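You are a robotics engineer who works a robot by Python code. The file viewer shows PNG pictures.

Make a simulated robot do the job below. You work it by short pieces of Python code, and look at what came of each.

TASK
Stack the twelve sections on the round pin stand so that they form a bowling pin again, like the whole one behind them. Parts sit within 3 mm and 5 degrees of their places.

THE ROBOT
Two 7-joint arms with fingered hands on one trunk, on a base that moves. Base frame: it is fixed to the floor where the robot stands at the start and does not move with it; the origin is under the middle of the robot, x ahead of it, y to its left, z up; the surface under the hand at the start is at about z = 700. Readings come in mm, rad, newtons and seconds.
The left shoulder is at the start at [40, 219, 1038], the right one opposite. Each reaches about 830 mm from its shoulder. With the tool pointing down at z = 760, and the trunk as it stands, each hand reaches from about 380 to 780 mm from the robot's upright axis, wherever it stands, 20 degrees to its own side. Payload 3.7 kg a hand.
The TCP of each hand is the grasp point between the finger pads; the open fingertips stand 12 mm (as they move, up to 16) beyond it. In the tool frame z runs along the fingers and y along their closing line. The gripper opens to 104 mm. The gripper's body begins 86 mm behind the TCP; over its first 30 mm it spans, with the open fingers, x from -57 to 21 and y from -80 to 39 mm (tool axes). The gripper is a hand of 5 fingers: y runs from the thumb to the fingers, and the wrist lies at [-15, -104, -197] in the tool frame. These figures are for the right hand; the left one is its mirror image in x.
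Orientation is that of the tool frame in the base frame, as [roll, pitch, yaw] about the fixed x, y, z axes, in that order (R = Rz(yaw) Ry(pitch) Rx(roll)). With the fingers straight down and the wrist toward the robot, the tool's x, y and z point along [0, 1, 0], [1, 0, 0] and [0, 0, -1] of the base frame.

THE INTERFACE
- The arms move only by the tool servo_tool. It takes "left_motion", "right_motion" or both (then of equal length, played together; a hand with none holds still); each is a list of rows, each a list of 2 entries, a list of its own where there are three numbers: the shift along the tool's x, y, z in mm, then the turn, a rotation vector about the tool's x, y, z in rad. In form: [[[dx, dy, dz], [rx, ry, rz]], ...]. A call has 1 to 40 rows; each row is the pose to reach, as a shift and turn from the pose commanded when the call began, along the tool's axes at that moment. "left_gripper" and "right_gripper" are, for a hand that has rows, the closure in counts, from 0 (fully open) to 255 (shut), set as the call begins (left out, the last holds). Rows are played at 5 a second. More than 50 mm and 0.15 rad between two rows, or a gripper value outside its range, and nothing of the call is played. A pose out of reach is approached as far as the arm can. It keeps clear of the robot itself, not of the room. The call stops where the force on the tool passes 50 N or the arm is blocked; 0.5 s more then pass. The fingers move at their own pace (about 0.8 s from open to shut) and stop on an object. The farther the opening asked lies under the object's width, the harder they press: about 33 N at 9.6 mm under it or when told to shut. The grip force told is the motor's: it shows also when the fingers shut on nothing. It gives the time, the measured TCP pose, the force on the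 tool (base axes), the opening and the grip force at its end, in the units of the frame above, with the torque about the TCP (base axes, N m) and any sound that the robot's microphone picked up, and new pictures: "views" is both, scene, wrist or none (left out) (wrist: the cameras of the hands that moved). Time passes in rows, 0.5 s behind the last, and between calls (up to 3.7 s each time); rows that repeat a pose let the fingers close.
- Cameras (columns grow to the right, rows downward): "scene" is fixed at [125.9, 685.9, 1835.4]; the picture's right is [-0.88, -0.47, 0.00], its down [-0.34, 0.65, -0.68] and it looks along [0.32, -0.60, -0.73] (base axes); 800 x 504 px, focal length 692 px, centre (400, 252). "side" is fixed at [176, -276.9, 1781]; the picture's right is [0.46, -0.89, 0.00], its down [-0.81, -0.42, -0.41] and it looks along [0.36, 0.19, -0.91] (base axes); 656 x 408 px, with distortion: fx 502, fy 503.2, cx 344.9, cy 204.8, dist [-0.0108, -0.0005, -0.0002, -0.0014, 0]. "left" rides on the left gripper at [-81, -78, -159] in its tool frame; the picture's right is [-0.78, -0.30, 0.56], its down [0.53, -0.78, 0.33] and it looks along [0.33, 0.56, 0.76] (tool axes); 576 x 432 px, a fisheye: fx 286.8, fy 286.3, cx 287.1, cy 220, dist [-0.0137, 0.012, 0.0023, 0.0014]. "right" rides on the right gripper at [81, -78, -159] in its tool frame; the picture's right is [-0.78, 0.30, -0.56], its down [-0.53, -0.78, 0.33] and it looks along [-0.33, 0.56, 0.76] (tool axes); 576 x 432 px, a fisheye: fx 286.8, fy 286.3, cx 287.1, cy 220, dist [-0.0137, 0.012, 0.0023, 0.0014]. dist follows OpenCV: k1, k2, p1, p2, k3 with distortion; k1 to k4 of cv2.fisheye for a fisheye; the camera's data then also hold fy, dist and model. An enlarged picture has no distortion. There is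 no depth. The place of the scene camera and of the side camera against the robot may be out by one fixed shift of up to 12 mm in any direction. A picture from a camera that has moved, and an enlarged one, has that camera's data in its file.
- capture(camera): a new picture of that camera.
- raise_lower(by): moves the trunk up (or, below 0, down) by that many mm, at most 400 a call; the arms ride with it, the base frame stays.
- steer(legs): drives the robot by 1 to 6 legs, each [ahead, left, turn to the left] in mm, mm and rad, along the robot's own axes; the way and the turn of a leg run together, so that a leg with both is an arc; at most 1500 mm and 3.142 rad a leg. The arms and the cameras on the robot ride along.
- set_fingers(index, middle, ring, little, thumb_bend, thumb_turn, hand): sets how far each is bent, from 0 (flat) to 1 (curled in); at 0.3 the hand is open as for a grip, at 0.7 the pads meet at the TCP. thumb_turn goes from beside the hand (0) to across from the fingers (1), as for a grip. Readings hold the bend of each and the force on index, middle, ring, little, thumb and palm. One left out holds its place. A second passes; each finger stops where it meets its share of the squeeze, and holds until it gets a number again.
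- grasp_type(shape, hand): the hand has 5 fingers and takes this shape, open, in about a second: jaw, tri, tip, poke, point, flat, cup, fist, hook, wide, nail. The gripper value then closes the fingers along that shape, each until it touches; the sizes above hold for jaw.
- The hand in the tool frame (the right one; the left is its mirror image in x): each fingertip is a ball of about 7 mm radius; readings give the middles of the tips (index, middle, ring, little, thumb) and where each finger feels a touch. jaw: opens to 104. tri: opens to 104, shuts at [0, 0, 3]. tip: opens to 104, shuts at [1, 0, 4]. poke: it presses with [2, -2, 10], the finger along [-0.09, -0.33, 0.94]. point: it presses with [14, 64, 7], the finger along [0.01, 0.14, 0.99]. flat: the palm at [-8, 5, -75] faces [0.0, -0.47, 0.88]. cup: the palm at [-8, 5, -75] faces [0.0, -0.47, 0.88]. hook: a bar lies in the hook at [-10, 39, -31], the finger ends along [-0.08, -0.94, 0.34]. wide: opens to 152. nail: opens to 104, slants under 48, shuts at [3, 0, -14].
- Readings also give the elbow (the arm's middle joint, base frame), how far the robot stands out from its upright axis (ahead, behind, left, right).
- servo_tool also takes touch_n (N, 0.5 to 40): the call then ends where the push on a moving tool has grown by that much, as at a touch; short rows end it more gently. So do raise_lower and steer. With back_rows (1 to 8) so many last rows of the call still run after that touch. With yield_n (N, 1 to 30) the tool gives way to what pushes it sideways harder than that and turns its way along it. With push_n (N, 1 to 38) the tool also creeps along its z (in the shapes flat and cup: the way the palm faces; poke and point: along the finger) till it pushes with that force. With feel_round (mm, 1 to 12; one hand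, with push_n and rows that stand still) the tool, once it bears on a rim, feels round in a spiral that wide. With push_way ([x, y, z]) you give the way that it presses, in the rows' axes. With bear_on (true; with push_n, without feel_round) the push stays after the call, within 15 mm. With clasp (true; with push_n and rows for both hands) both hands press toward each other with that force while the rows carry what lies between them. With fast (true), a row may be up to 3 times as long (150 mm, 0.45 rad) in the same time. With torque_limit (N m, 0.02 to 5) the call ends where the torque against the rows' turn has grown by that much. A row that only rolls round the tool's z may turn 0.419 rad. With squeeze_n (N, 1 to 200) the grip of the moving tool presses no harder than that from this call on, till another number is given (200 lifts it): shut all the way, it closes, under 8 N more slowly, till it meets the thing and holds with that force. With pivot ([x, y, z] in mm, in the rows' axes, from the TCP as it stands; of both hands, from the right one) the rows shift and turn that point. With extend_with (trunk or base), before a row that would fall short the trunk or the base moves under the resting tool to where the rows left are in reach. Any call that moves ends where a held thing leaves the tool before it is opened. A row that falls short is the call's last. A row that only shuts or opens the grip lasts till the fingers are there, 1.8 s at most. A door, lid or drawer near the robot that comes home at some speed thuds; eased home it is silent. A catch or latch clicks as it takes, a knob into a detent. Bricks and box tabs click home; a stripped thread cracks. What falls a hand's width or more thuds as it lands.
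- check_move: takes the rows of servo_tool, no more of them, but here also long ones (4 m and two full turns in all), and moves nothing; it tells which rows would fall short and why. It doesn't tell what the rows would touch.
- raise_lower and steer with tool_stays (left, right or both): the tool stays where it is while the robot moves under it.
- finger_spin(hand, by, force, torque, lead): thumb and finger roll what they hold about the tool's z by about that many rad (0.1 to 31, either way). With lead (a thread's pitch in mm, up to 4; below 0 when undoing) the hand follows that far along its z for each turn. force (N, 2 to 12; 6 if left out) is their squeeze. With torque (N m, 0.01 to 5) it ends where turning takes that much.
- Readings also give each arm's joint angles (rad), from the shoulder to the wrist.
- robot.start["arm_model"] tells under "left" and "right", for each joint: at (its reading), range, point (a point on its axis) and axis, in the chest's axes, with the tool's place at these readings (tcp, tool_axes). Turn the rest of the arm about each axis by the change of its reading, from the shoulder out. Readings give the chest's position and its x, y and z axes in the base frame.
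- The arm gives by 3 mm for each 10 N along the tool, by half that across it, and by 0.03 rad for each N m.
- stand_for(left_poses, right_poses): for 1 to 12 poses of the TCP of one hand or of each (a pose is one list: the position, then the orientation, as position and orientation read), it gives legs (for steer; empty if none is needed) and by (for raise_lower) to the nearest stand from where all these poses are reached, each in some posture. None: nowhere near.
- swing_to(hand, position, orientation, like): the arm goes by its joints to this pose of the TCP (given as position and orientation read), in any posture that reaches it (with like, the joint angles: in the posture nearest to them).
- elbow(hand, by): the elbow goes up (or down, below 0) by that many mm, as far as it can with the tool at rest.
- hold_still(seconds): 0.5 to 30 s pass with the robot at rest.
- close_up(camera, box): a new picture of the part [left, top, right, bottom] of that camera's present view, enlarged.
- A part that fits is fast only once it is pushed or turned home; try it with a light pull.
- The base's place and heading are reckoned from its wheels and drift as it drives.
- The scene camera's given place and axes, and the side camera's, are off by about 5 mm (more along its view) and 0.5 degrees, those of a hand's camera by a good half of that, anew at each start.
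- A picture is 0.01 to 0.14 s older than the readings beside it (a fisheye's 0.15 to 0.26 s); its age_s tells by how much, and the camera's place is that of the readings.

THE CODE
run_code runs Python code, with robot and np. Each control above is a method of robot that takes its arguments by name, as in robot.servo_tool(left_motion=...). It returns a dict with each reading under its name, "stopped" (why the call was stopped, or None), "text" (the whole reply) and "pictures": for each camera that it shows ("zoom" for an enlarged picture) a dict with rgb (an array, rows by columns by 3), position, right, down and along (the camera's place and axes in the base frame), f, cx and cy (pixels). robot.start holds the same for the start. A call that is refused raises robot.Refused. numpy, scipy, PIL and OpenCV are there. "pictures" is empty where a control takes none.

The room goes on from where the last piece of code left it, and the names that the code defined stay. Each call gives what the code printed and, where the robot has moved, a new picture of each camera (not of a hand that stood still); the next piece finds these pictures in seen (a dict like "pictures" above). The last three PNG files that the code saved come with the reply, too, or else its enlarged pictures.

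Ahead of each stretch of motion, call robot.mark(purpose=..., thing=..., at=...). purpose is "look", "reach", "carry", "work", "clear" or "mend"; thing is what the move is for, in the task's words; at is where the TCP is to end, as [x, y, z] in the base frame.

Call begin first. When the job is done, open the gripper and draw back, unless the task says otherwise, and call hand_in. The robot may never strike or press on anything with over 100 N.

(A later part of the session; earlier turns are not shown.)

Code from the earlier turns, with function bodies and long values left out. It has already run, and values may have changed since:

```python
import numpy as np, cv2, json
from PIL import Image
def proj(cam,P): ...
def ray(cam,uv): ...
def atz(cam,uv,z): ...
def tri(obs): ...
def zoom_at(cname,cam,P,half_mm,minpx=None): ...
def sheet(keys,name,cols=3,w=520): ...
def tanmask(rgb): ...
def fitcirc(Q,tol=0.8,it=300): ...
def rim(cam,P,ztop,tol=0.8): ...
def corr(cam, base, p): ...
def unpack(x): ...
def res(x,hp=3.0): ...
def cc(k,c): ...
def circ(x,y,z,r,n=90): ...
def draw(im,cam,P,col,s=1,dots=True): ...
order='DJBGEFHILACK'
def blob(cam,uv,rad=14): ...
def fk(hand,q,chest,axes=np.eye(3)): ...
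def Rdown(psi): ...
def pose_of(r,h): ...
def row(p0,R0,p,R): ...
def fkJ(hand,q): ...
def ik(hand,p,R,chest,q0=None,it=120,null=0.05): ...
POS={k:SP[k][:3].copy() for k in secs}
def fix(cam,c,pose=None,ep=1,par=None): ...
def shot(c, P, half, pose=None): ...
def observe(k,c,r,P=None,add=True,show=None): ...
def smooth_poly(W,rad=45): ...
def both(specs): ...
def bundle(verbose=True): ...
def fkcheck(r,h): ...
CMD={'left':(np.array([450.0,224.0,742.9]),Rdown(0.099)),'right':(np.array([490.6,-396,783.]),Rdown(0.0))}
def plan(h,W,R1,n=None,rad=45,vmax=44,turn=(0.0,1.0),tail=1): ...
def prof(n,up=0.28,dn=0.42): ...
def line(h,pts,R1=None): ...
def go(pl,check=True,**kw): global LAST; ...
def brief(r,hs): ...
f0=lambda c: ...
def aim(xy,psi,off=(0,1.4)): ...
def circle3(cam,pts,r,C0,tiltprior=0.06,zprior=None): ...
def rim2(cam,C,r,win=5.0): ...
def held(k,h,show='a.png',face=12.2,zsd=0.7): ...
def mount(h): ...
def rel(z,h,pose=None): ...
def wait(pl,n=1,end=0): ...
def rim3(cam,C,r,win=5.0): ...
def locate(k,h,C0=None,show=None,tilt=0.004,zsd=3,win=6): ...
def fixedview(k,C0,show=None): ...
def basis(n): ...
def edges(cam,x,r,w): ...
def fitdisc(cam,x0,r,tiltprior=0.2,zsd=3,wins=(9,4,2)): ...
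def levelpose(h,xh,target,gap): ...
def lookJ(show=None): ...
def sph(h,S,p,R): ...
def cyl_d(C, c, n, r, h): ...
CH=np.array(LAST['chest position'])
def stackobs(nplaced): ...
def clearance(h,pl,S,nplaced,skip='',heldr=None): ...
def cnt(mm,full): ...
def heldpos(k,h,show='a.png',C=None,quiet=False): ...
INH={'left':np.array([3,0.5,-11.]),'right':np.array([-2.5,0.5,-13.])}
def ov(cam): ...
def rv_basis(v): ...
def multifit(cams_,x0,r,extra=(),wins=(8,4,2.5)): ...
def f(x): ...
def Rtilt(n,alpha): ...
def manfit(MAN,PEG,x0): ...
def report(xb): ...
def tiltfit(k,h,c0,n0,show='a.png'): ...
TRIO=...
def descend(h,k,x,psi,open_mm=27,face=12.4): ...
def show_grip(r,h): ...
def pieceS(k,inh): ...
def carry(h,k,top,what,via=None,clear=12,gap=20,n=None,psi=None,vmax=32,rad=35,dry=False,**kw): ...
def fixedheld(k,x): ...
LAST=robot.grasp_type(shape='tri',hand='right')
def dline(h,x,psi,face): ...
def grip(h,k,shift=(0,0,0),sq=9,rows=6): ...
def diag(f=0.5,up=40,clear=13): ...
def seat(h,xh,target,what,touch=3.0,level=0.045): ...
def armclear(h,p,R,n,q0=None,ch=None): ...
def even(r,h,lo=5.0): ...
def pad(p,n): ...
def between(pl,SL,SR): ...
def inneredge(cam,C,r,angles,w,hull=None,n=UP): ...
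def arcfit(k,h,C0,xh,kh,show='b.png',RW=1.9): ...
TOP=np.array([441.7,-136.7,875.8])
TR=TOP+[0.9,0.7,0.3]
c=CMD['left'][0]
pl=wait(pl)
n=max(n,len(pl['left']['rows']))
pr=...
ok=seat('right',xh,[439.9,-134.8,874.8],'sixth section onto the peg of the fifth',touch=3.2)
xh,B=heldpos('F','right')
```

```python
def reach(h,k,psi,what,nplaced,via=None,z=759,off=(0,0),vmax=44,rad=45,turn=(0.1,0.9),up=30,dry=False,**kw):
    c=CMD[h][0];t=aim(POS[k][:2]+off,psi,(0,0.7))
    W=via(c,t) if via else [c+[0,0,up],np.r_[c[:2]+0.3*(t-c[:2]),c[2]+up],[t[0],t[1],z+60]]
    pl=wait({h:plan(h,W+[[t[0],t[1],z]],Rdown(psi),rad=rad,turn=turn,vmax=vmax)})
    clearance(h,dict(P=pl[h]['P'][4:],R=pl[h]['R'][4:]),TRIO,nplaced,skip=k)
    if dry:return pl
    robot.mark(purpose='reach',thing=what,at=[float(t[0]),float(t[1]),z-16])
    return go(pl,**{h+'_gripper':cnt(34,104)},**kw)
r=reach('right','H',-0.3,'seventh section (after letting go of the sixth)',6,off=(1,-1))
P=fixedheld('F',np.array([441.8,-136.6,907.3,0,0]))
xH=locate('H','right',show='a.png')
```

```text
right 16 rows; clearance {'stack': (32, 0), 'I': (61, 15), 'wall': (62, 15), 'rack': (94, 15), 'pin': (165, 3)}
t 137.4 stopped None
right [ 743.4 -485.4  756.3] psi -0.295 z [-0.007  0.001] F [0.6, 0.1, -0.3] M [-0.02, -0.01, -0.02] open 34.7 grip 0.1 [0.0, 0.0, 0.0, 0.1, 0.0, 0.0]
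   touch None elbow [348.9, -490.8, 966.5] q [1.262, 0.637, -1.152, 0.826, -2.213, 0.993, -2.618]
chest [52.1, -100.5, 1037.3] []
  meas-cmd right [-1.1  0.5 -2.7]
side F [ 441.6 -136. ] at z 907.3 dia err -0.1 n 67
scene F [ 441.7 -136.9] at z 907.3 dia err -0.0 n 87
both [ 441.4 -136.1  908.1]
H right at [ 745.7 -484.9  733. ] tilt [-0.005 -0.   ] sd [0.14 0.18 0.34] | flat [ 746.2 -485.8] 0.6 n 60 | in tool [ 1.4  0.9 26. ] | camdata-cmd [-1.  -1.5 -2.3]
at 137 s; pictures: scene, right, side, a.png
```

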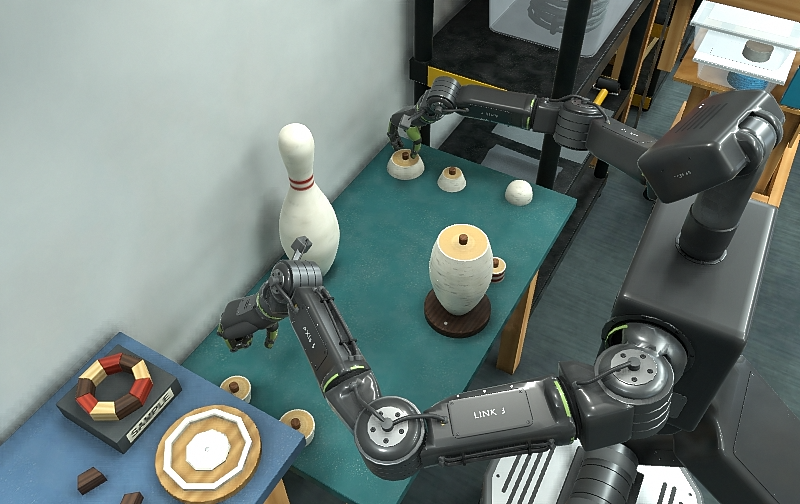

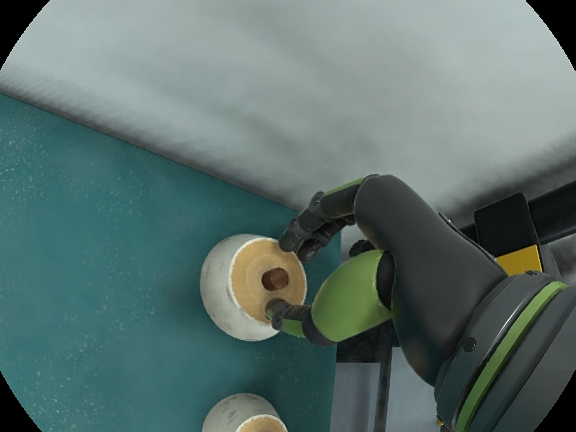

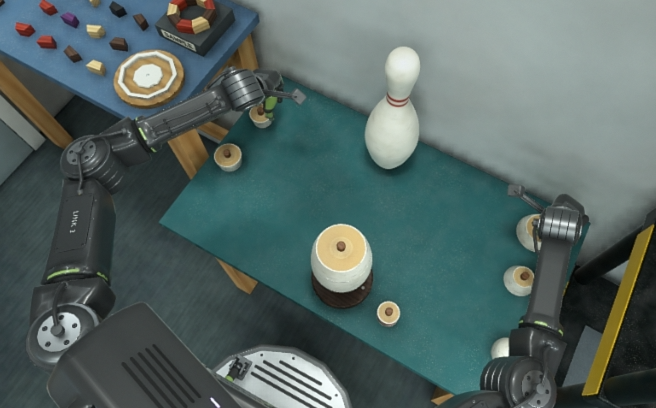

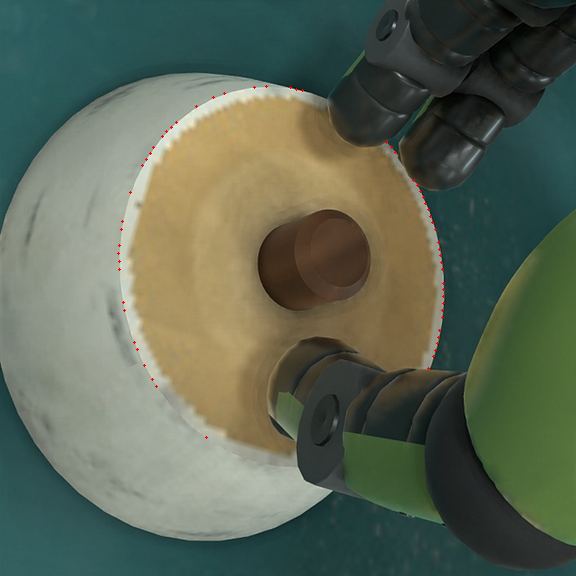

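```python
def pick(h,k,x,psi,what,face=12.9,sq=9):
    robot.mark(purpose='reach',thing=what,at=[float(x[0]),float(x[1]),float(x[2]+face)])
    r=go(dline(h,x,psi,face),check=False,**{h+'_gripper':cnt(26,104)})
    x=locate(k,h,C0=x[:3],show='c.png');p,R=CMD[h];t=R.T@(x[:3]-p)
    touching=r.get(h+'_touch') is not None;push=r[h+'_wrist_force'][2]
    if abs(t[0])>2.2 or abs(t[1]-0.8)>3 or t[2]>15.5:print('off');return False
    dz=(0.4 if push>1.5 else 0) if touching else -float(np.clip(t[2]-12.4,0,2.5))
    sh=R@[t[0],t[1]-0.8,0]*0.7+[0,0,dz]
    grip(h,k,sh,sq=sq);INH[h]=np.array([0,1,12.5]);heldpos(k,h)
    return even(LAST,h,4.5)
ok=pick('right','H',xH,-0.3,'seventh section, by its peg');print(ok)
TOP=np.array([441.6,-136.4,907.6]);TR=TOP+[-0.2,1.0,-0.3]
if ok:
    r=carry('right','H',TR,'seventh section onto the stack',via=diag(0.6,up=55),vmax=38)
    xh,B=heldpos('H','right');xt=arcfit('F','right',TR,xh,'H');P=fixedheld('H',xh+[0,-1,1,0,0])
```

```text
t 138.7 stopped None
right [ 744.7 -483.8  742.7] psi -0.295 z [-0.007  0.001] F [-0.9, -0.4, 0.8] M [-0.01, 0.0, -0.01] open 25.2 grip 0.1 [0.0, 0.1, 0.1, 0.0, 0.3, 0.1]
   touch [None, None, None, None, [0.4, -5.3, 1.1]] elbow [348.9, -489.5, 962.1] q [1.244, 0.623, -1.157, 0.805, -2.218, 0.967, -2.615]
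chest [52.0, -100.5, 1037.3] []
  meas-cmd right [-0.3  0.9 -3.2]
H right at [ 745.2 -486.   732.5] tilt [-0.003  0.   ] sd [0.19 0.23 0.43] | flat [ 745.1 -485.7] -0.1 n 43 | in tool [-1.2  0.6 13.4] | camdata-cmd [ 0.6 -0.8 -1.4]
t 141.1 stopped None
right [ 743.3 -484.8  742.8] psi -0.295 z [-0.007  0.001] F [0.17, 0.01, 0.09] M [0.0, -0.01, -0.01] open 9.8 grip 8.1 [3.8, 4.1, 0.0, 0.1, 6.7, 0.0]
   touch [[5.3, 5.9, 4.0], [-5.3, 7.7, 4.0], None, None, [0.3, -5.8, 2.5]] elbow [346.0, -489.1, 958.8] q [1.243, 0.628, -1.157, 0.812, -2.217, 0.967, -2.613]
chest [52.2, -100.6, 1037.2] []
  meas-cmd right [-1.4  0.6 -3.1]
tips [[8.1, 11.6, 4.3], [-8.8, 11.3, 4.1], [0.0, -11.7, 3.2]]
held H top [ 746.8 -485.9  733.1] tilt [-0.008 -0.002] sd [0.516 0.631 1.195 0.011 0.01 ] n 42 in tool [ 0.2  2.2 12.8] bottom [ 747.  -485.8  701.8]
True
right 22 rows; clearance {'stack': (7, 21), 'I': (45, 2), 'wall': (61, 0), 'rack': (95, 2), 'pin': (165, 11)}
t 146.4 stopped None
right [ 440.2 -134.9  969.5] psi 0.453 z [-0.006 -0.001] F [-1.2, 0.1, -0.7] M [-0.03, 0.0, 0.0] open 10.0 grip 9.0 [4.6, 5.3, 0.0, 0.0, 7.4, 0.0]
   touch [[5.7, 7.6, 2.4], [-4.3, 7.8, 4.3], None, None, [0.6, -6.3, 3.1]] elbow [374.4, -460.8, 1051.2] q [1.576, 0.524, -1.066, 2.178, -1.88, 1.726, -2.051]
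chest [51.4, -99.5, 1036.9] []
  meas-cmd right [ 0.7  1.6 -1.9]
held H top [ 441.7 -134.8  958.3] tilt [0.01  0.005] sd [1.262 0.161 1.821 0.016 0.01 ] n 34 in tool [ 0.6  2.7 13.1] bottom [ 441.4 -135.   927. ]
arc F [ 440.2 -136.8] at z 907.3 rim width 2.0 n 77 77 sd [0.06 0.09]
scene H [ 443.7 -133.5] at z 959.3 dia err -0.2 n 46
at 146 s; pictures: scene, right, side, c.png, a.png, b.png
```

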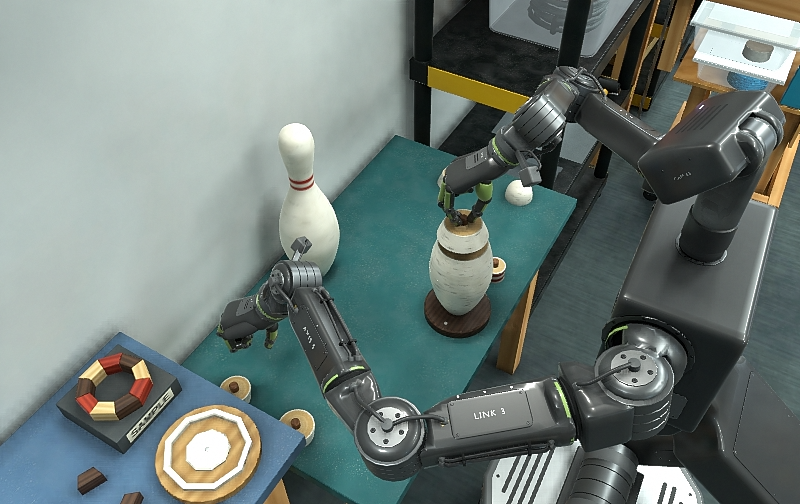

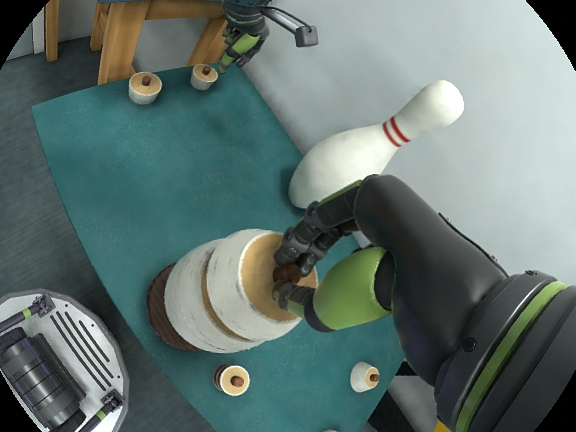

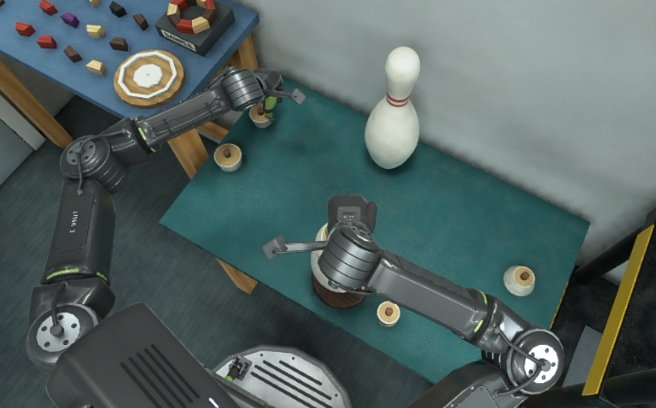

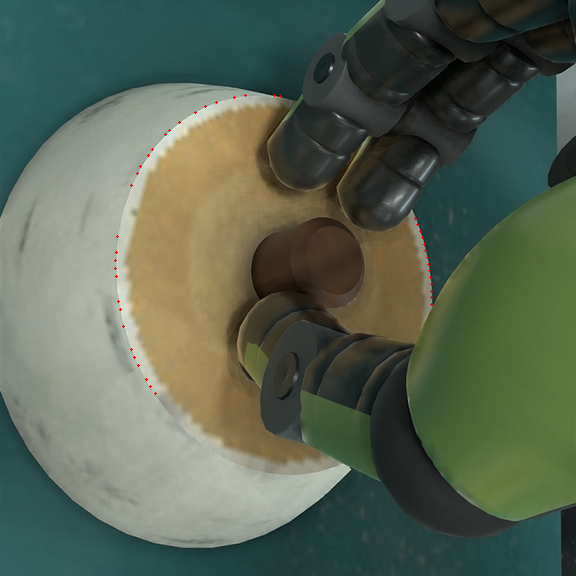

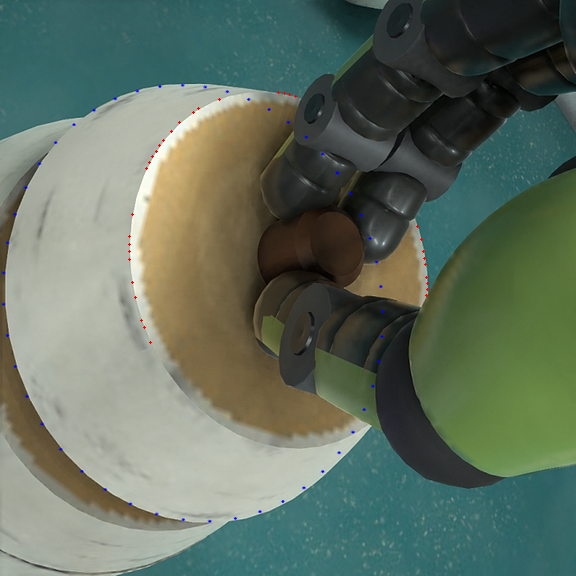

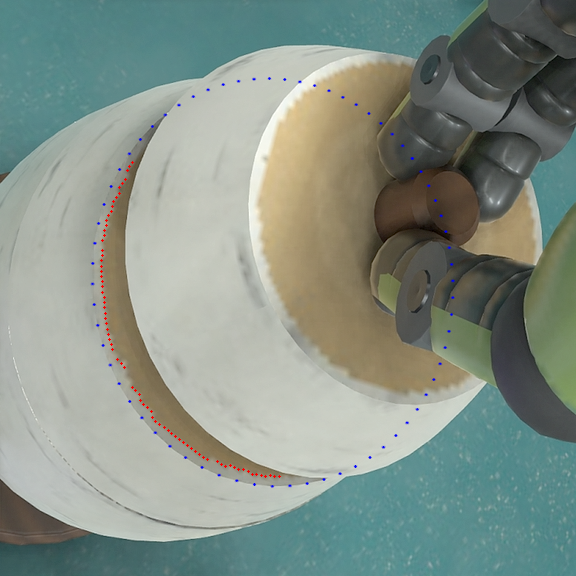

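```python
ok=seat('right',xh,[440.0,-137.0,907.8],'seventh section of the bowling pin',touch=3.0)
print(ok, LAST['stopped'])
x2,B2=heldpos('H','right')
P=fixedheld('H',np.array([441.6,-136.4,939.0]))
```

```text
gap 19.2 shift of hole [-1.4 -2. ]
t 149.6 stopped stopped in row 13 (right hand): the force on the tool changed by as much as was asked; the commanded pose now lies on the row's line, as far along as the tool got
right [ 437.6 -137.6  950. ] psi 0.453 z [-0.006 -0.001] F [-0.6, -0.3, 1.0] M [0.01, 0.02, -0.02] open 9.6 grip 9.6 [4.6, 5.6, 0.0, 0.1, 7.7, 0.1]
   touch [[6.3, 8.3, 2.8], [-4.7, 8.1, 4.6], None, None, [0.0, -5.3, 3.0]] elbow [373.5, -467.3, 1036.8] q [1.534, 0.543, -1.094, 2.218, -1.923, 1.702, -2.035]
chest [51.2, -99.5, 1036.9] []
  meas-cmd right [-0.5  1.   0. ]
came down 19.5 of 19.2
True stopped in row 13 (right hand): the force on the tool changed by as much as was asked; the commanded pose now lies on the row's line, as far along as the tool got
held H top [ 440.3 -136.9  937. ] tilt [-0.014  0.   ] sd [1.366 0.179 1.96  0.019 0.013] n 28 in tool [ 0.6  2.7 13. ] bottom [ 440.7 -136.9  905.7]
scene H [ 440.5 -135.9] at z 939.0 dia err -0.0 n 56
at 150 s; pictures: scene, right, side, a.png
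```

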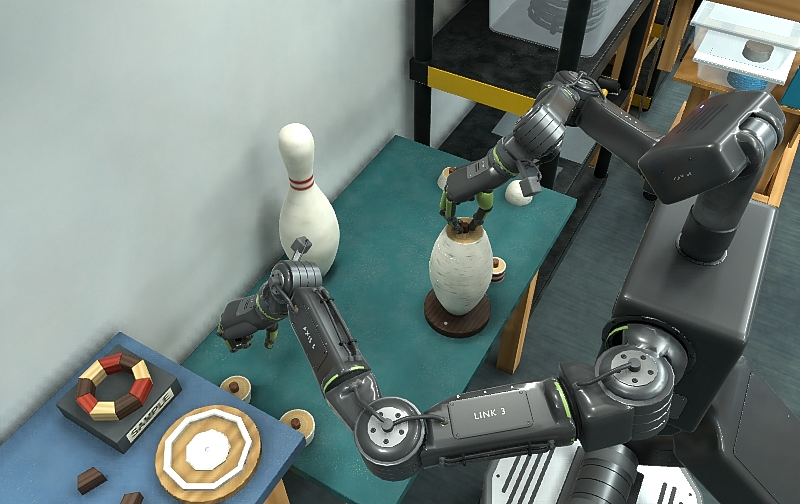

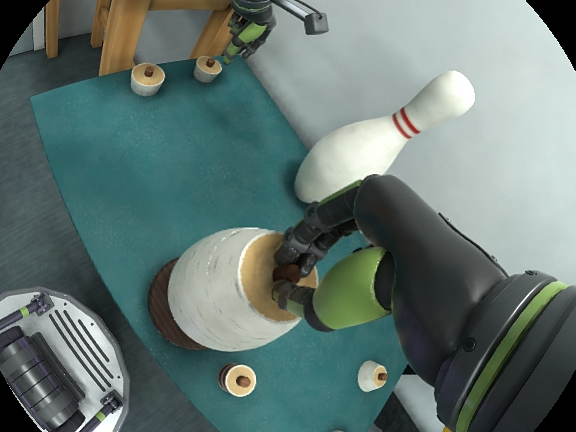

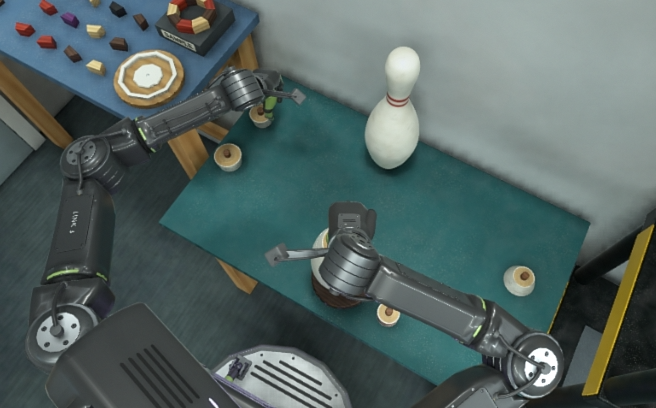

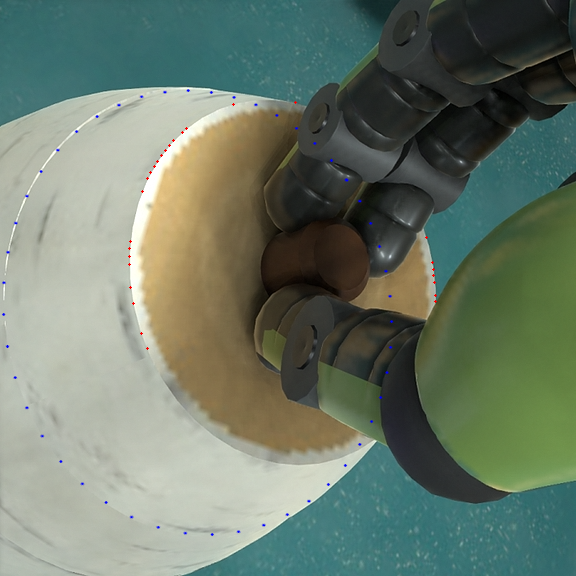

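```python
TOP=np.array([441.2,-136.3,938.9])
via=lambda c,t:[c+[0,0,30],np.r_[c[:2]+0.25*(t-c[:2]),c[2]+30],[t[0],t[1],759+70]]
pl=reach('right','I',-0.3,'eighth section of the bowling pin',7,via=via,dry=True)
print(robot.check_move(right_motion=pl['right']['rows'])['text'][:400])
armclear('right',pl['right']['P'][-1]-[0,0,15],pl['right']['R'][-1],7)
```

```text
right 14 rows; clearance {'stack': (33, 0), 'rack': (93, 13), 'K': (103, 13), 'wall': (188, 13), 'L': (195, 4)}
every row is in reach
right fingertips at the last pose, as now bent (base frame): [[630.0, -481.0, 756.0], [625.0, -497.0, 756.0], [607.0, -509.0, 825.0], [601.0, -520.0, 830.0], [607.0, -483.0, 756.0]]
  ik err 0 margin 0.62 j 5 elbow [ 251. -589.  994.] arm-stack 252 [('blue', 741), ('rack', 61)]
at 150 s; pictures: scene, side
```

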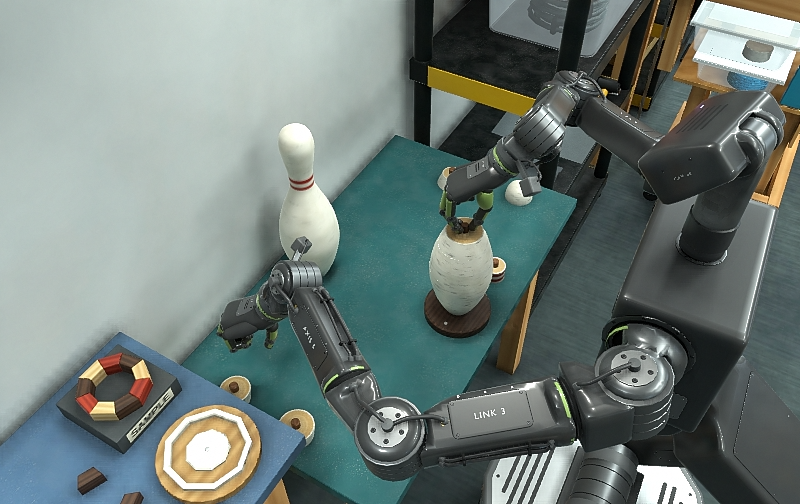

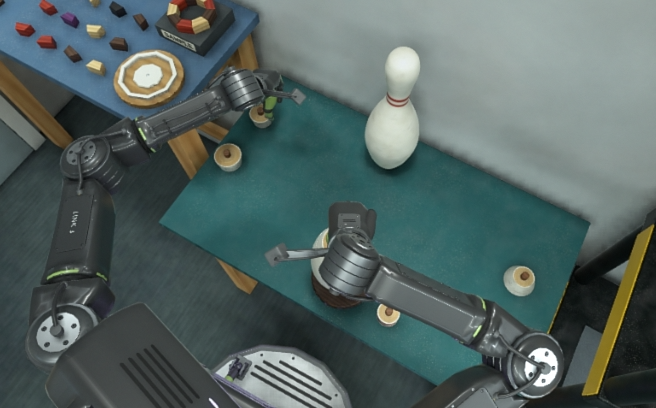

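```python
r=reach('right','I',-0.3,'eighth section of the bowling pin',7,via=via)
xI=locate('I','right',show='a.png')
PH=fixedheld('H',np.array([441.6,-136.4,939.0]))
```

```text
right 14 rows; clearance {'stack': (33, 0), 'rack': (93, 13), 'K': (103, 13), 'wall': (188, 13), 'L': (195, 4)}
t 155.0 stopped None
right [ 617.6 -486.5  758.6] psi -0.296 z [-0.009  0.002] F [-0.7, -0.1, 0.3] M [-0.01, -0.01, 0.03] open 35.7 grip 0.0 [0.1, 0.1, 0.0, 0.0, 0.1, 0.0]
   touch None elbow [244.7, -585.4, 963.6] q [1.077, 1.065, -1.141, 1.588, -2.285, 1.126, -2.257]
chest [51.5, -100.0, 1036.5] []
  meas-cmd right [-0.5  0.5 -0.4]
I right at [ 621.1 -487.2  732.5] tilt [-0.005 -0.   ] sd [0.14 0.22 0.38] | flat [ 621.4 -487.8] 0.3 n 56 | in tool [ 0.6  2.9 26.5] | camdata-cmd [-0.8 -1.1 -0.3]
side H [ 440.4 -137.1] at z 939.0 dia err -0.0 n 51
scene H [ 440.4 -135.9] at z 939.0 dia err 0.1 n 60
both [ 440.7 -136.9  937.9]
at 155 s; pictures: scene, right, side, a.png
```

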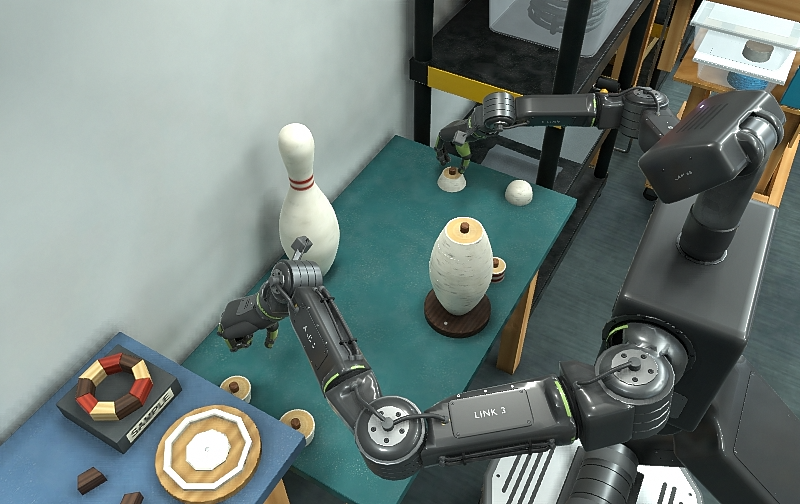

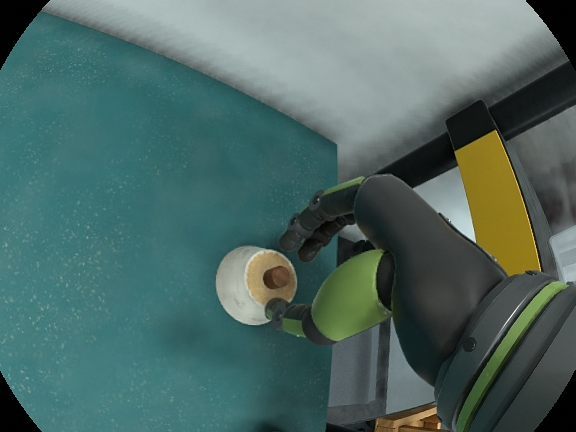

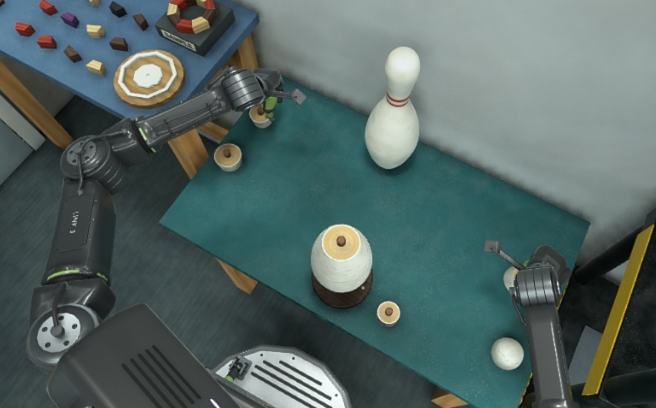

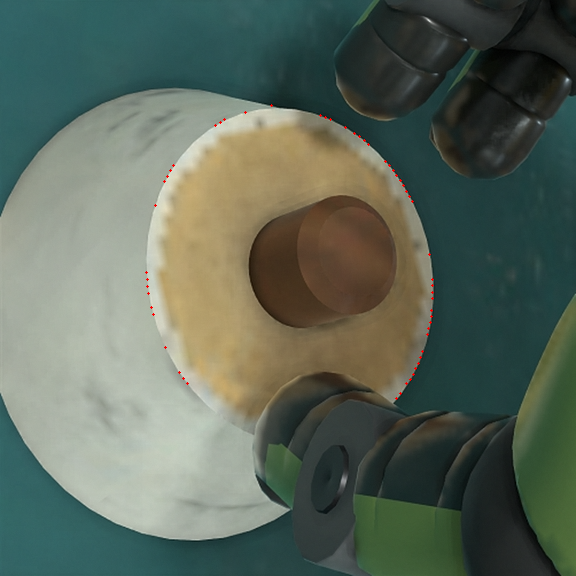

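```python
TOP=np.array([440.6,-136.6,938.6])
ok=pick('right','I',xI,-0.3,'eighth section of the bowling pin')
print(ok)
```

```text
t 156.3 stopped None
right [ 618.4 -488.   744.3] psi -0.296 z [-0.009  0.002] F [0.8, -0.1, 0.5] M [0.01, 0.0, 0.02] open 23.4 grip 0.1 [0.0, 0.0, 0.0, 0.1, 0.1, 0.0]
   touch None elbow [246.0, -586.0, 959.2] q [1.058, 1.054, -1.148, 1.566, -2.299, 1.096, -2.251]
chest [51.5, -100.0, 1036.5] []
  meas-cmd right [-2.  -1.  -1.1]
I right at [ 622.6 -488.   730.4] tilt [-0.001 -0.   ] sd [0.16 0.24 0.41] | flat [ 621.9 -486.6] -0.6 n 34 | in tool [-0.2  2.3 15. ] | camdata-cmd [-0.4 -2.3  0.2]
t 158.0 stopped None
right [ 620.2 -487.   743.6] psi -0.296 z [-0.007  0.001] F [0.06, 0.01, 0.06] M [0.02, -0.02, -0.01] open 9.2 grip 8.4 [5.2, 4.7, 0.0, 0.0, 7.5, 0.1]
   touch [[4.9, 7.6, 5.4], [-5.4, 7.7, 3.9], None, None, [-0.1, -5.7, 2.5]] elbow [245.7, -585.9, 956.7] q [1.054, 1.051, -1.15, 1.562, -2.304, 1.093, -2.25]
chest [51.5, -100.0, 1036.5] []
  meas-cmd right [-1.2  0.5  0.7]
tips [[9.4, 10.4, 3.9], [-8.9, 12.4, 4.2], [-0.2, -10.7, 2.5]]
held I top [ 623.5 -488.5  730.6] tilt [ 0.003 -0.004] sd [0.784 1.05  1.765 0.028 0.018] n 31 in tool [-0.3  2.3 12.3] bottom [ 623.5 -488.4  699.3]
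True
at 158 s; pictures: scene, right, side, c.png, a.png
```

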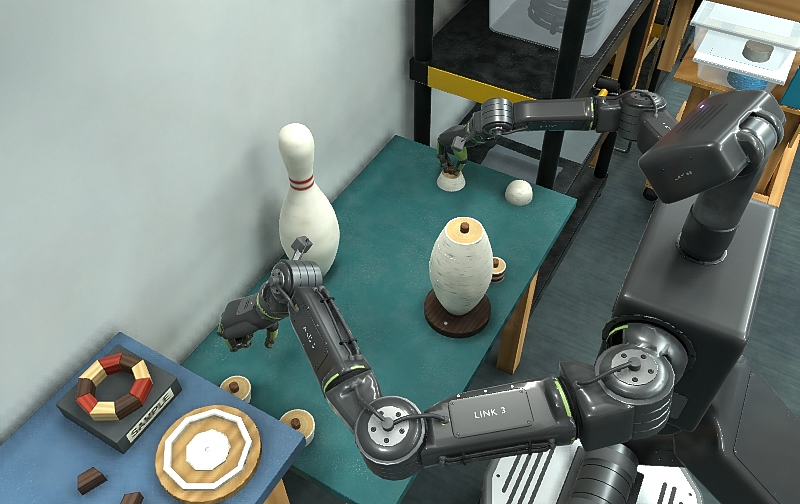

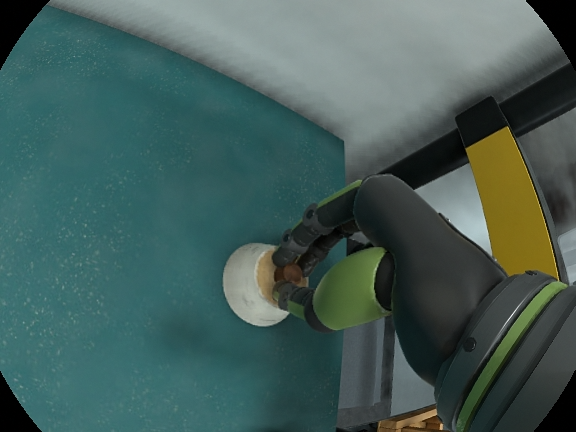

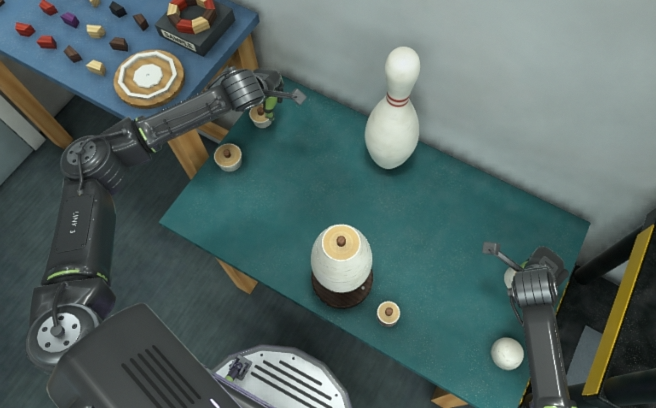

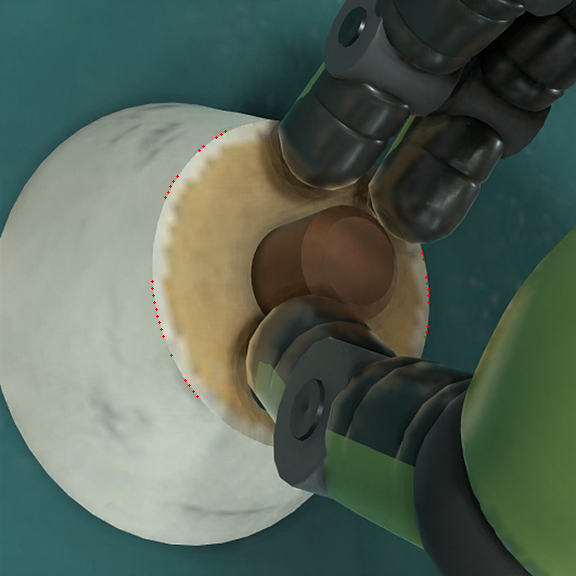

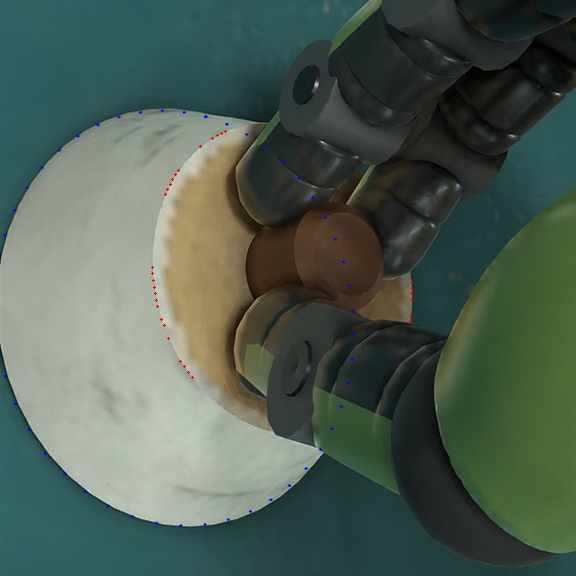

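```python
pl=carry('right','I',TOP,'eighth section of the bowling pin',via=diag(0.6,40,13),dry=True)
print(robot.check_move(right_motion=pl['right']['rows'])['text'][:400])
print('CH',CH)
qr=[1.534, 0.543, -1.094, 2.218, -1.923, 1.702, -2.035]
for z in(1002,1033,1065,1096,1125):
    for psi in(0.2,0.45):
        print('R',z,psi,end='');armclear('right',[440,-137,z],Rdown(psi),7,q0=qr)
for z in(1065,1096,1125):
    for psi in(-0.2,-0.45,-0.7):
        print('L',z,psi,end='');armclear('left',[440,-137,z],Rdown(psi),7)
```

```text
right 25 rows; clearance {'stack': (7, 24), 'rack': (92, 0), 'K': (99, 0), 'L': (184, 9), 'wall': (185, 1)}
every row is in reach
right fingertips at the last pose, as now bent (base frame): [[443.0, -125.0, 999.0], [453.0, -140.0, 999.0], [443.0, -162.0, 1066.0], [447.0, -173.0, 1071.0], [428.0, -142.0, 1001.0]]
CH [  51.7 -100.1 1038.7]
R 1002 0.2  ik err 0 margin 0.38 j 4 elbow [ 319. -465. 1204.] arm-stack 227 [('blue', 561), ('rack', 124)]
R 1002 0.45  ik err 0 margin 0.38 j 4 elbow [ 325. -487. 1172.] arm-stack 225 [('blue', 576), ('rack', 101)]
R 1033 0.2  ik err 0 margin 0.45 j 4 elbow [ 310. -464. 1218.] arm-stack 255 [('blue', 575), ('rack', 129)]
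R 1033 0.45  ik err 0 margin 0.44 j 4 elbow [ 317. -484. 1188.] arm-stack 253 [('blue', 589), ('rack', 107)]
R 1065 0.2  ik err 0 margin 0.52 j 4 elbow [ 300. -461. 1230.] arm-stack 282 [('blue', 590), ('rack', 135)]
R 1065 0.45  ik err 0 margin 0.52 j 4 elbow [ 310. -480. 1203.] arm-stack 281 [('blue', 604), ('rack', 114)]
R 1096 0.2  ik err 0 margin 0.52 j 6 elbow [ 292. -457. 1242.] arm-stack 309 [('blue', 605), ('rack', 143)]
R 1096 0.45  ik err 0 margin 0.58 j 6 elbow [ 303. -475. 1217.] arm-stack 307 [('blue', 618), ('rack', 123)]
R 1125 0.2  ik err 0 margin 0.49 j 6 elbow [ 284. -452. 1253.] arm-stack 333 [('blue', 620), ('rack', 152)]
R 1125 0.45  ik err 0 margin 0.55 j 6 elbow [ 296. -469. 1229.] arm-stack 331 [('blue', 633), ('rack', 131)]
L 1065 -0.2  ik err 0 margin 0.57 j 6 elbow [ 319.  191. 1248.] arm-stack 284 [('blue', 319), ('rack', 539)]
L 1065 -0.45  ik err 0 margin 0.63 j 6 elbow [ 332.  212. 1223.] arm-stack 283 [('blue', 286), ('rack', 560)]
L 1065 -0.7  ik err 0 margin 0.66 j 4 elbow [ 344.  227. 1197.] arm-stack 281 [('blue', 255), ('rack', 578)]
L 1096 -0.2  ik err 0 margin 0.53 j 6 elbow [ 309.  188. 1259.] arm-stack 310 [('blue', 333), ('rack', 538)]
L 1096 -0.45  ik err 0 margin 0.6 j 6 elbow [ 323.  208. 1236.] arm-stack 310 [('blue', 302), ('rack', 560)]
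L 1096 -0.7  ik err 0 margin 0.65 j 6 elbow [ 336.  222. 1213.] arm-stack 308 [('blue', 273), ('rack', 578)]
L 1125 -0.2  ik err 0 margin 0.5 j 6 elbow [ 300.  184. 1269.] arm-stack 335 [('blue', 347), ('rack', 538)]
L 1125 -0.45  ik err 0 margin 0.57 j 6 elbow [ 315.  203. 1248.] arm-stack 334 [('blue', 317), ('rack', 559)]
L 1125 -0.7  ik err 0 margin 0.62 j 6 elbow [ 328.  216. 1226.] arm-stack 333 [('blue', 290), ('rack', 577)]
at 158 s; pictures: scene, side
```

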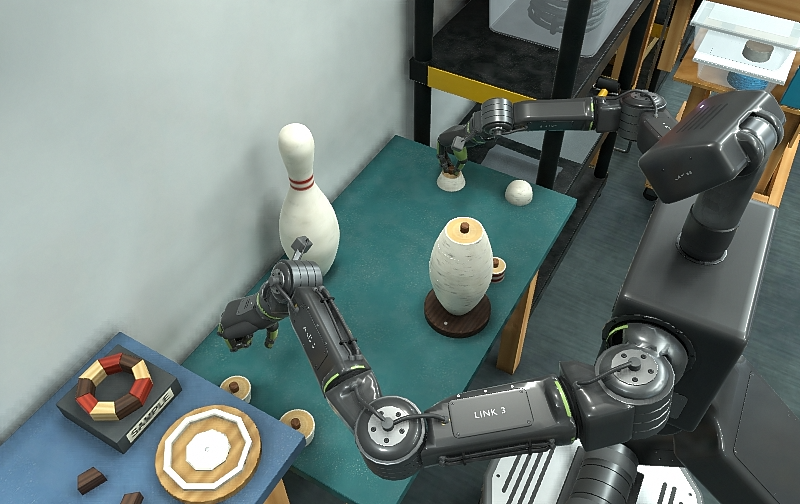

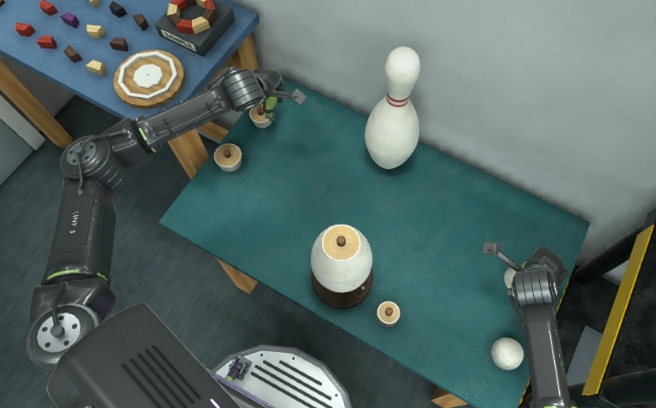

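```python
r=carry('right','I',TOP+[-0.3,-0.3,0],'eighth section of the bowling pin',via=diag(0.6,40,13))
xh,B=heldpos('I','right')
xt=arcfit('H','right',TOP,xh,'I')
P=fixedheld('I',xh)
```

```text
right 25 rows; clearance {'stack': (7, 24), 'rack': (92, 0), 'K': (99, 0), 'L': (184, 9), 'wall': (185, 1)}
t 164.0 stopped None
right [ 438.2 -136.9 1004.3] psi 0.451 z [-0.013  0.001] F [-0.8, 0.5, 0.0] M [0.01, -0.01, 0.02] open 7.6 grip 8.9 [6.3, 6.8, 0.1, 0.1, 8.3, 0.0]
   touch [[4.9, 7.4, 4.4], [-5.5, 8.6, 4.2], None, None, [0.3, -5.5, 4.0]] elbow [367.9, -465.4, 1080.5] q [1.7, 0.536, -1.084, 2.126, -1.765, 1.705, -2.053]
chest [51.0, -100.3, 1035.3] []
  meas-cmd right [0.1 0.7 2.1]
held I top [ 440.  -136.8  989.9] tilt [ 0.004 -0.013] sd [2.035 0.406 2.747 0.042 0.033] n 19 in tool [-0.1  2.1 12.4] bottom [ 439.9 -136.4  958.6]
arc H [ 439.4 -136.9] at z 938.6 rim width 1.91 n 92 94 sd [0.06 0.08]
at 164 s; pictures: scene, right, side, a.png, b.png
```

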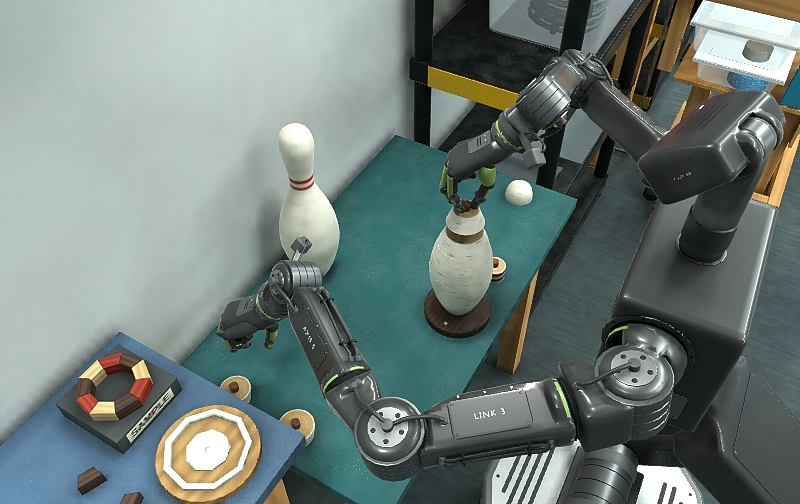

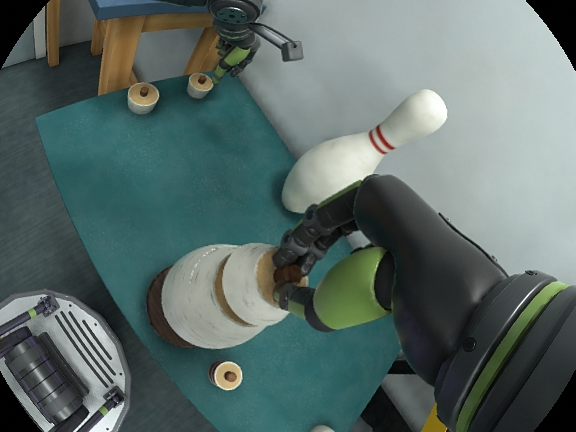

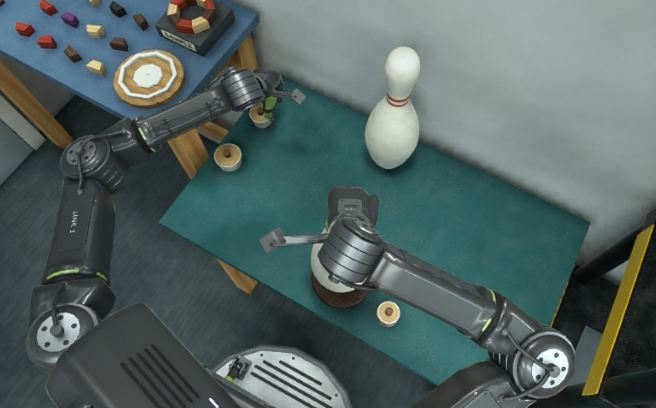

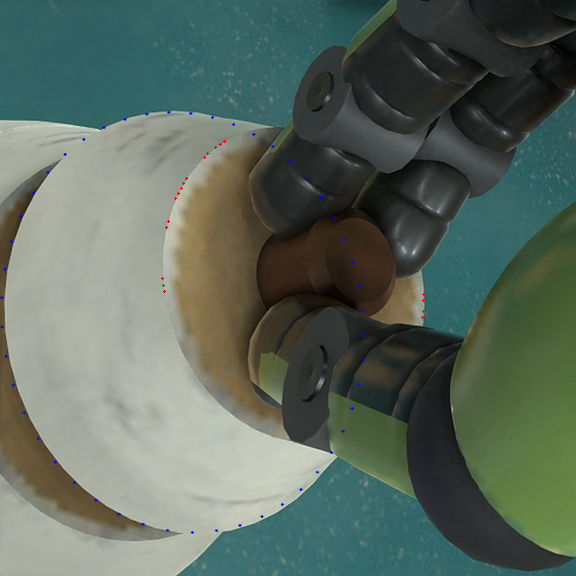

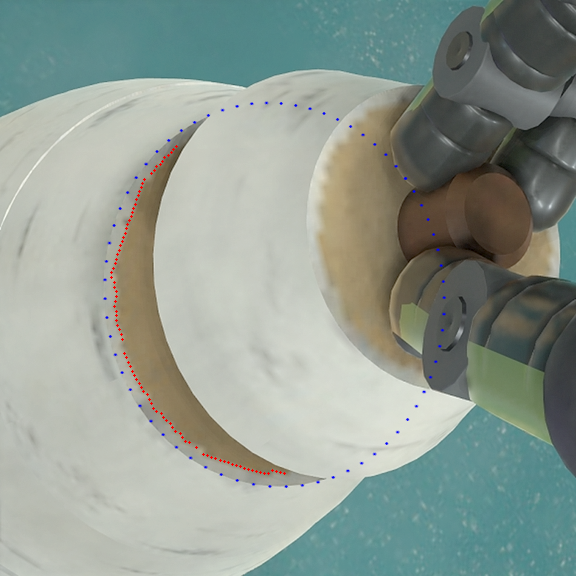

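```python
ok=seat('right',xh,[439.6,-136.7,938.2],'eighth section of the bowling pin',touch=3.0)
print(ok, LAST['stopped'])
x2,B2=heldpos('I','right')
z=shot('scene',np.array([441,-136.5,950.]),60);Image.fromarray(z['rgb']).save('b.png')
```

```text
gap 20.4 shift of hole [-0.3 -0.3]
t 167.5 stopped stopped in row 14 (right hand): the force on the tool changed by as much as was asked; the commanded pose now lies on the row's line, as far along as the tool got
right [ 436.7 -137.3  980.4] psi 0.452 z [-0.009 -0.002] F [0.1, 0.2, 0.4] M [0.0, 0.01, -0.02] open 8.5 grip 9.2 [6.9, 5.1, 0.0, 0.0, 8.3, 0.1]
   touch [[5.9, 7.7, 4.9], [-5.0, 7.2, 5.3], None, None, [0.8, -6.3, 2.7]] elbow [370.2, -467.7, 1065.8] q [1.655, 0.55, -1.115, 2.171, -1.82, 1.679, -2.032]
chest [50.8, -100.3, 1035.3] []
  meas-cmd right [-1.1  0.6  0. ]
came down 23.9 of 20.4
False stopped in row 14 (right hand): the force on the tool changed by as much as was asked; the commanded pose now lies on the row's line, as far along as the tool got
held I top [ 439.8 -137.   968.1] tilt [-0.01 -0.  ] sd [2.169 0.409 2.891 0.047 0.033] n 18 in tool [-0.   2.2 12.3] bottom [ 440.1 -137.   936.8]
at 168 s; pictures: scene, right, side, a.png, b.png
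```

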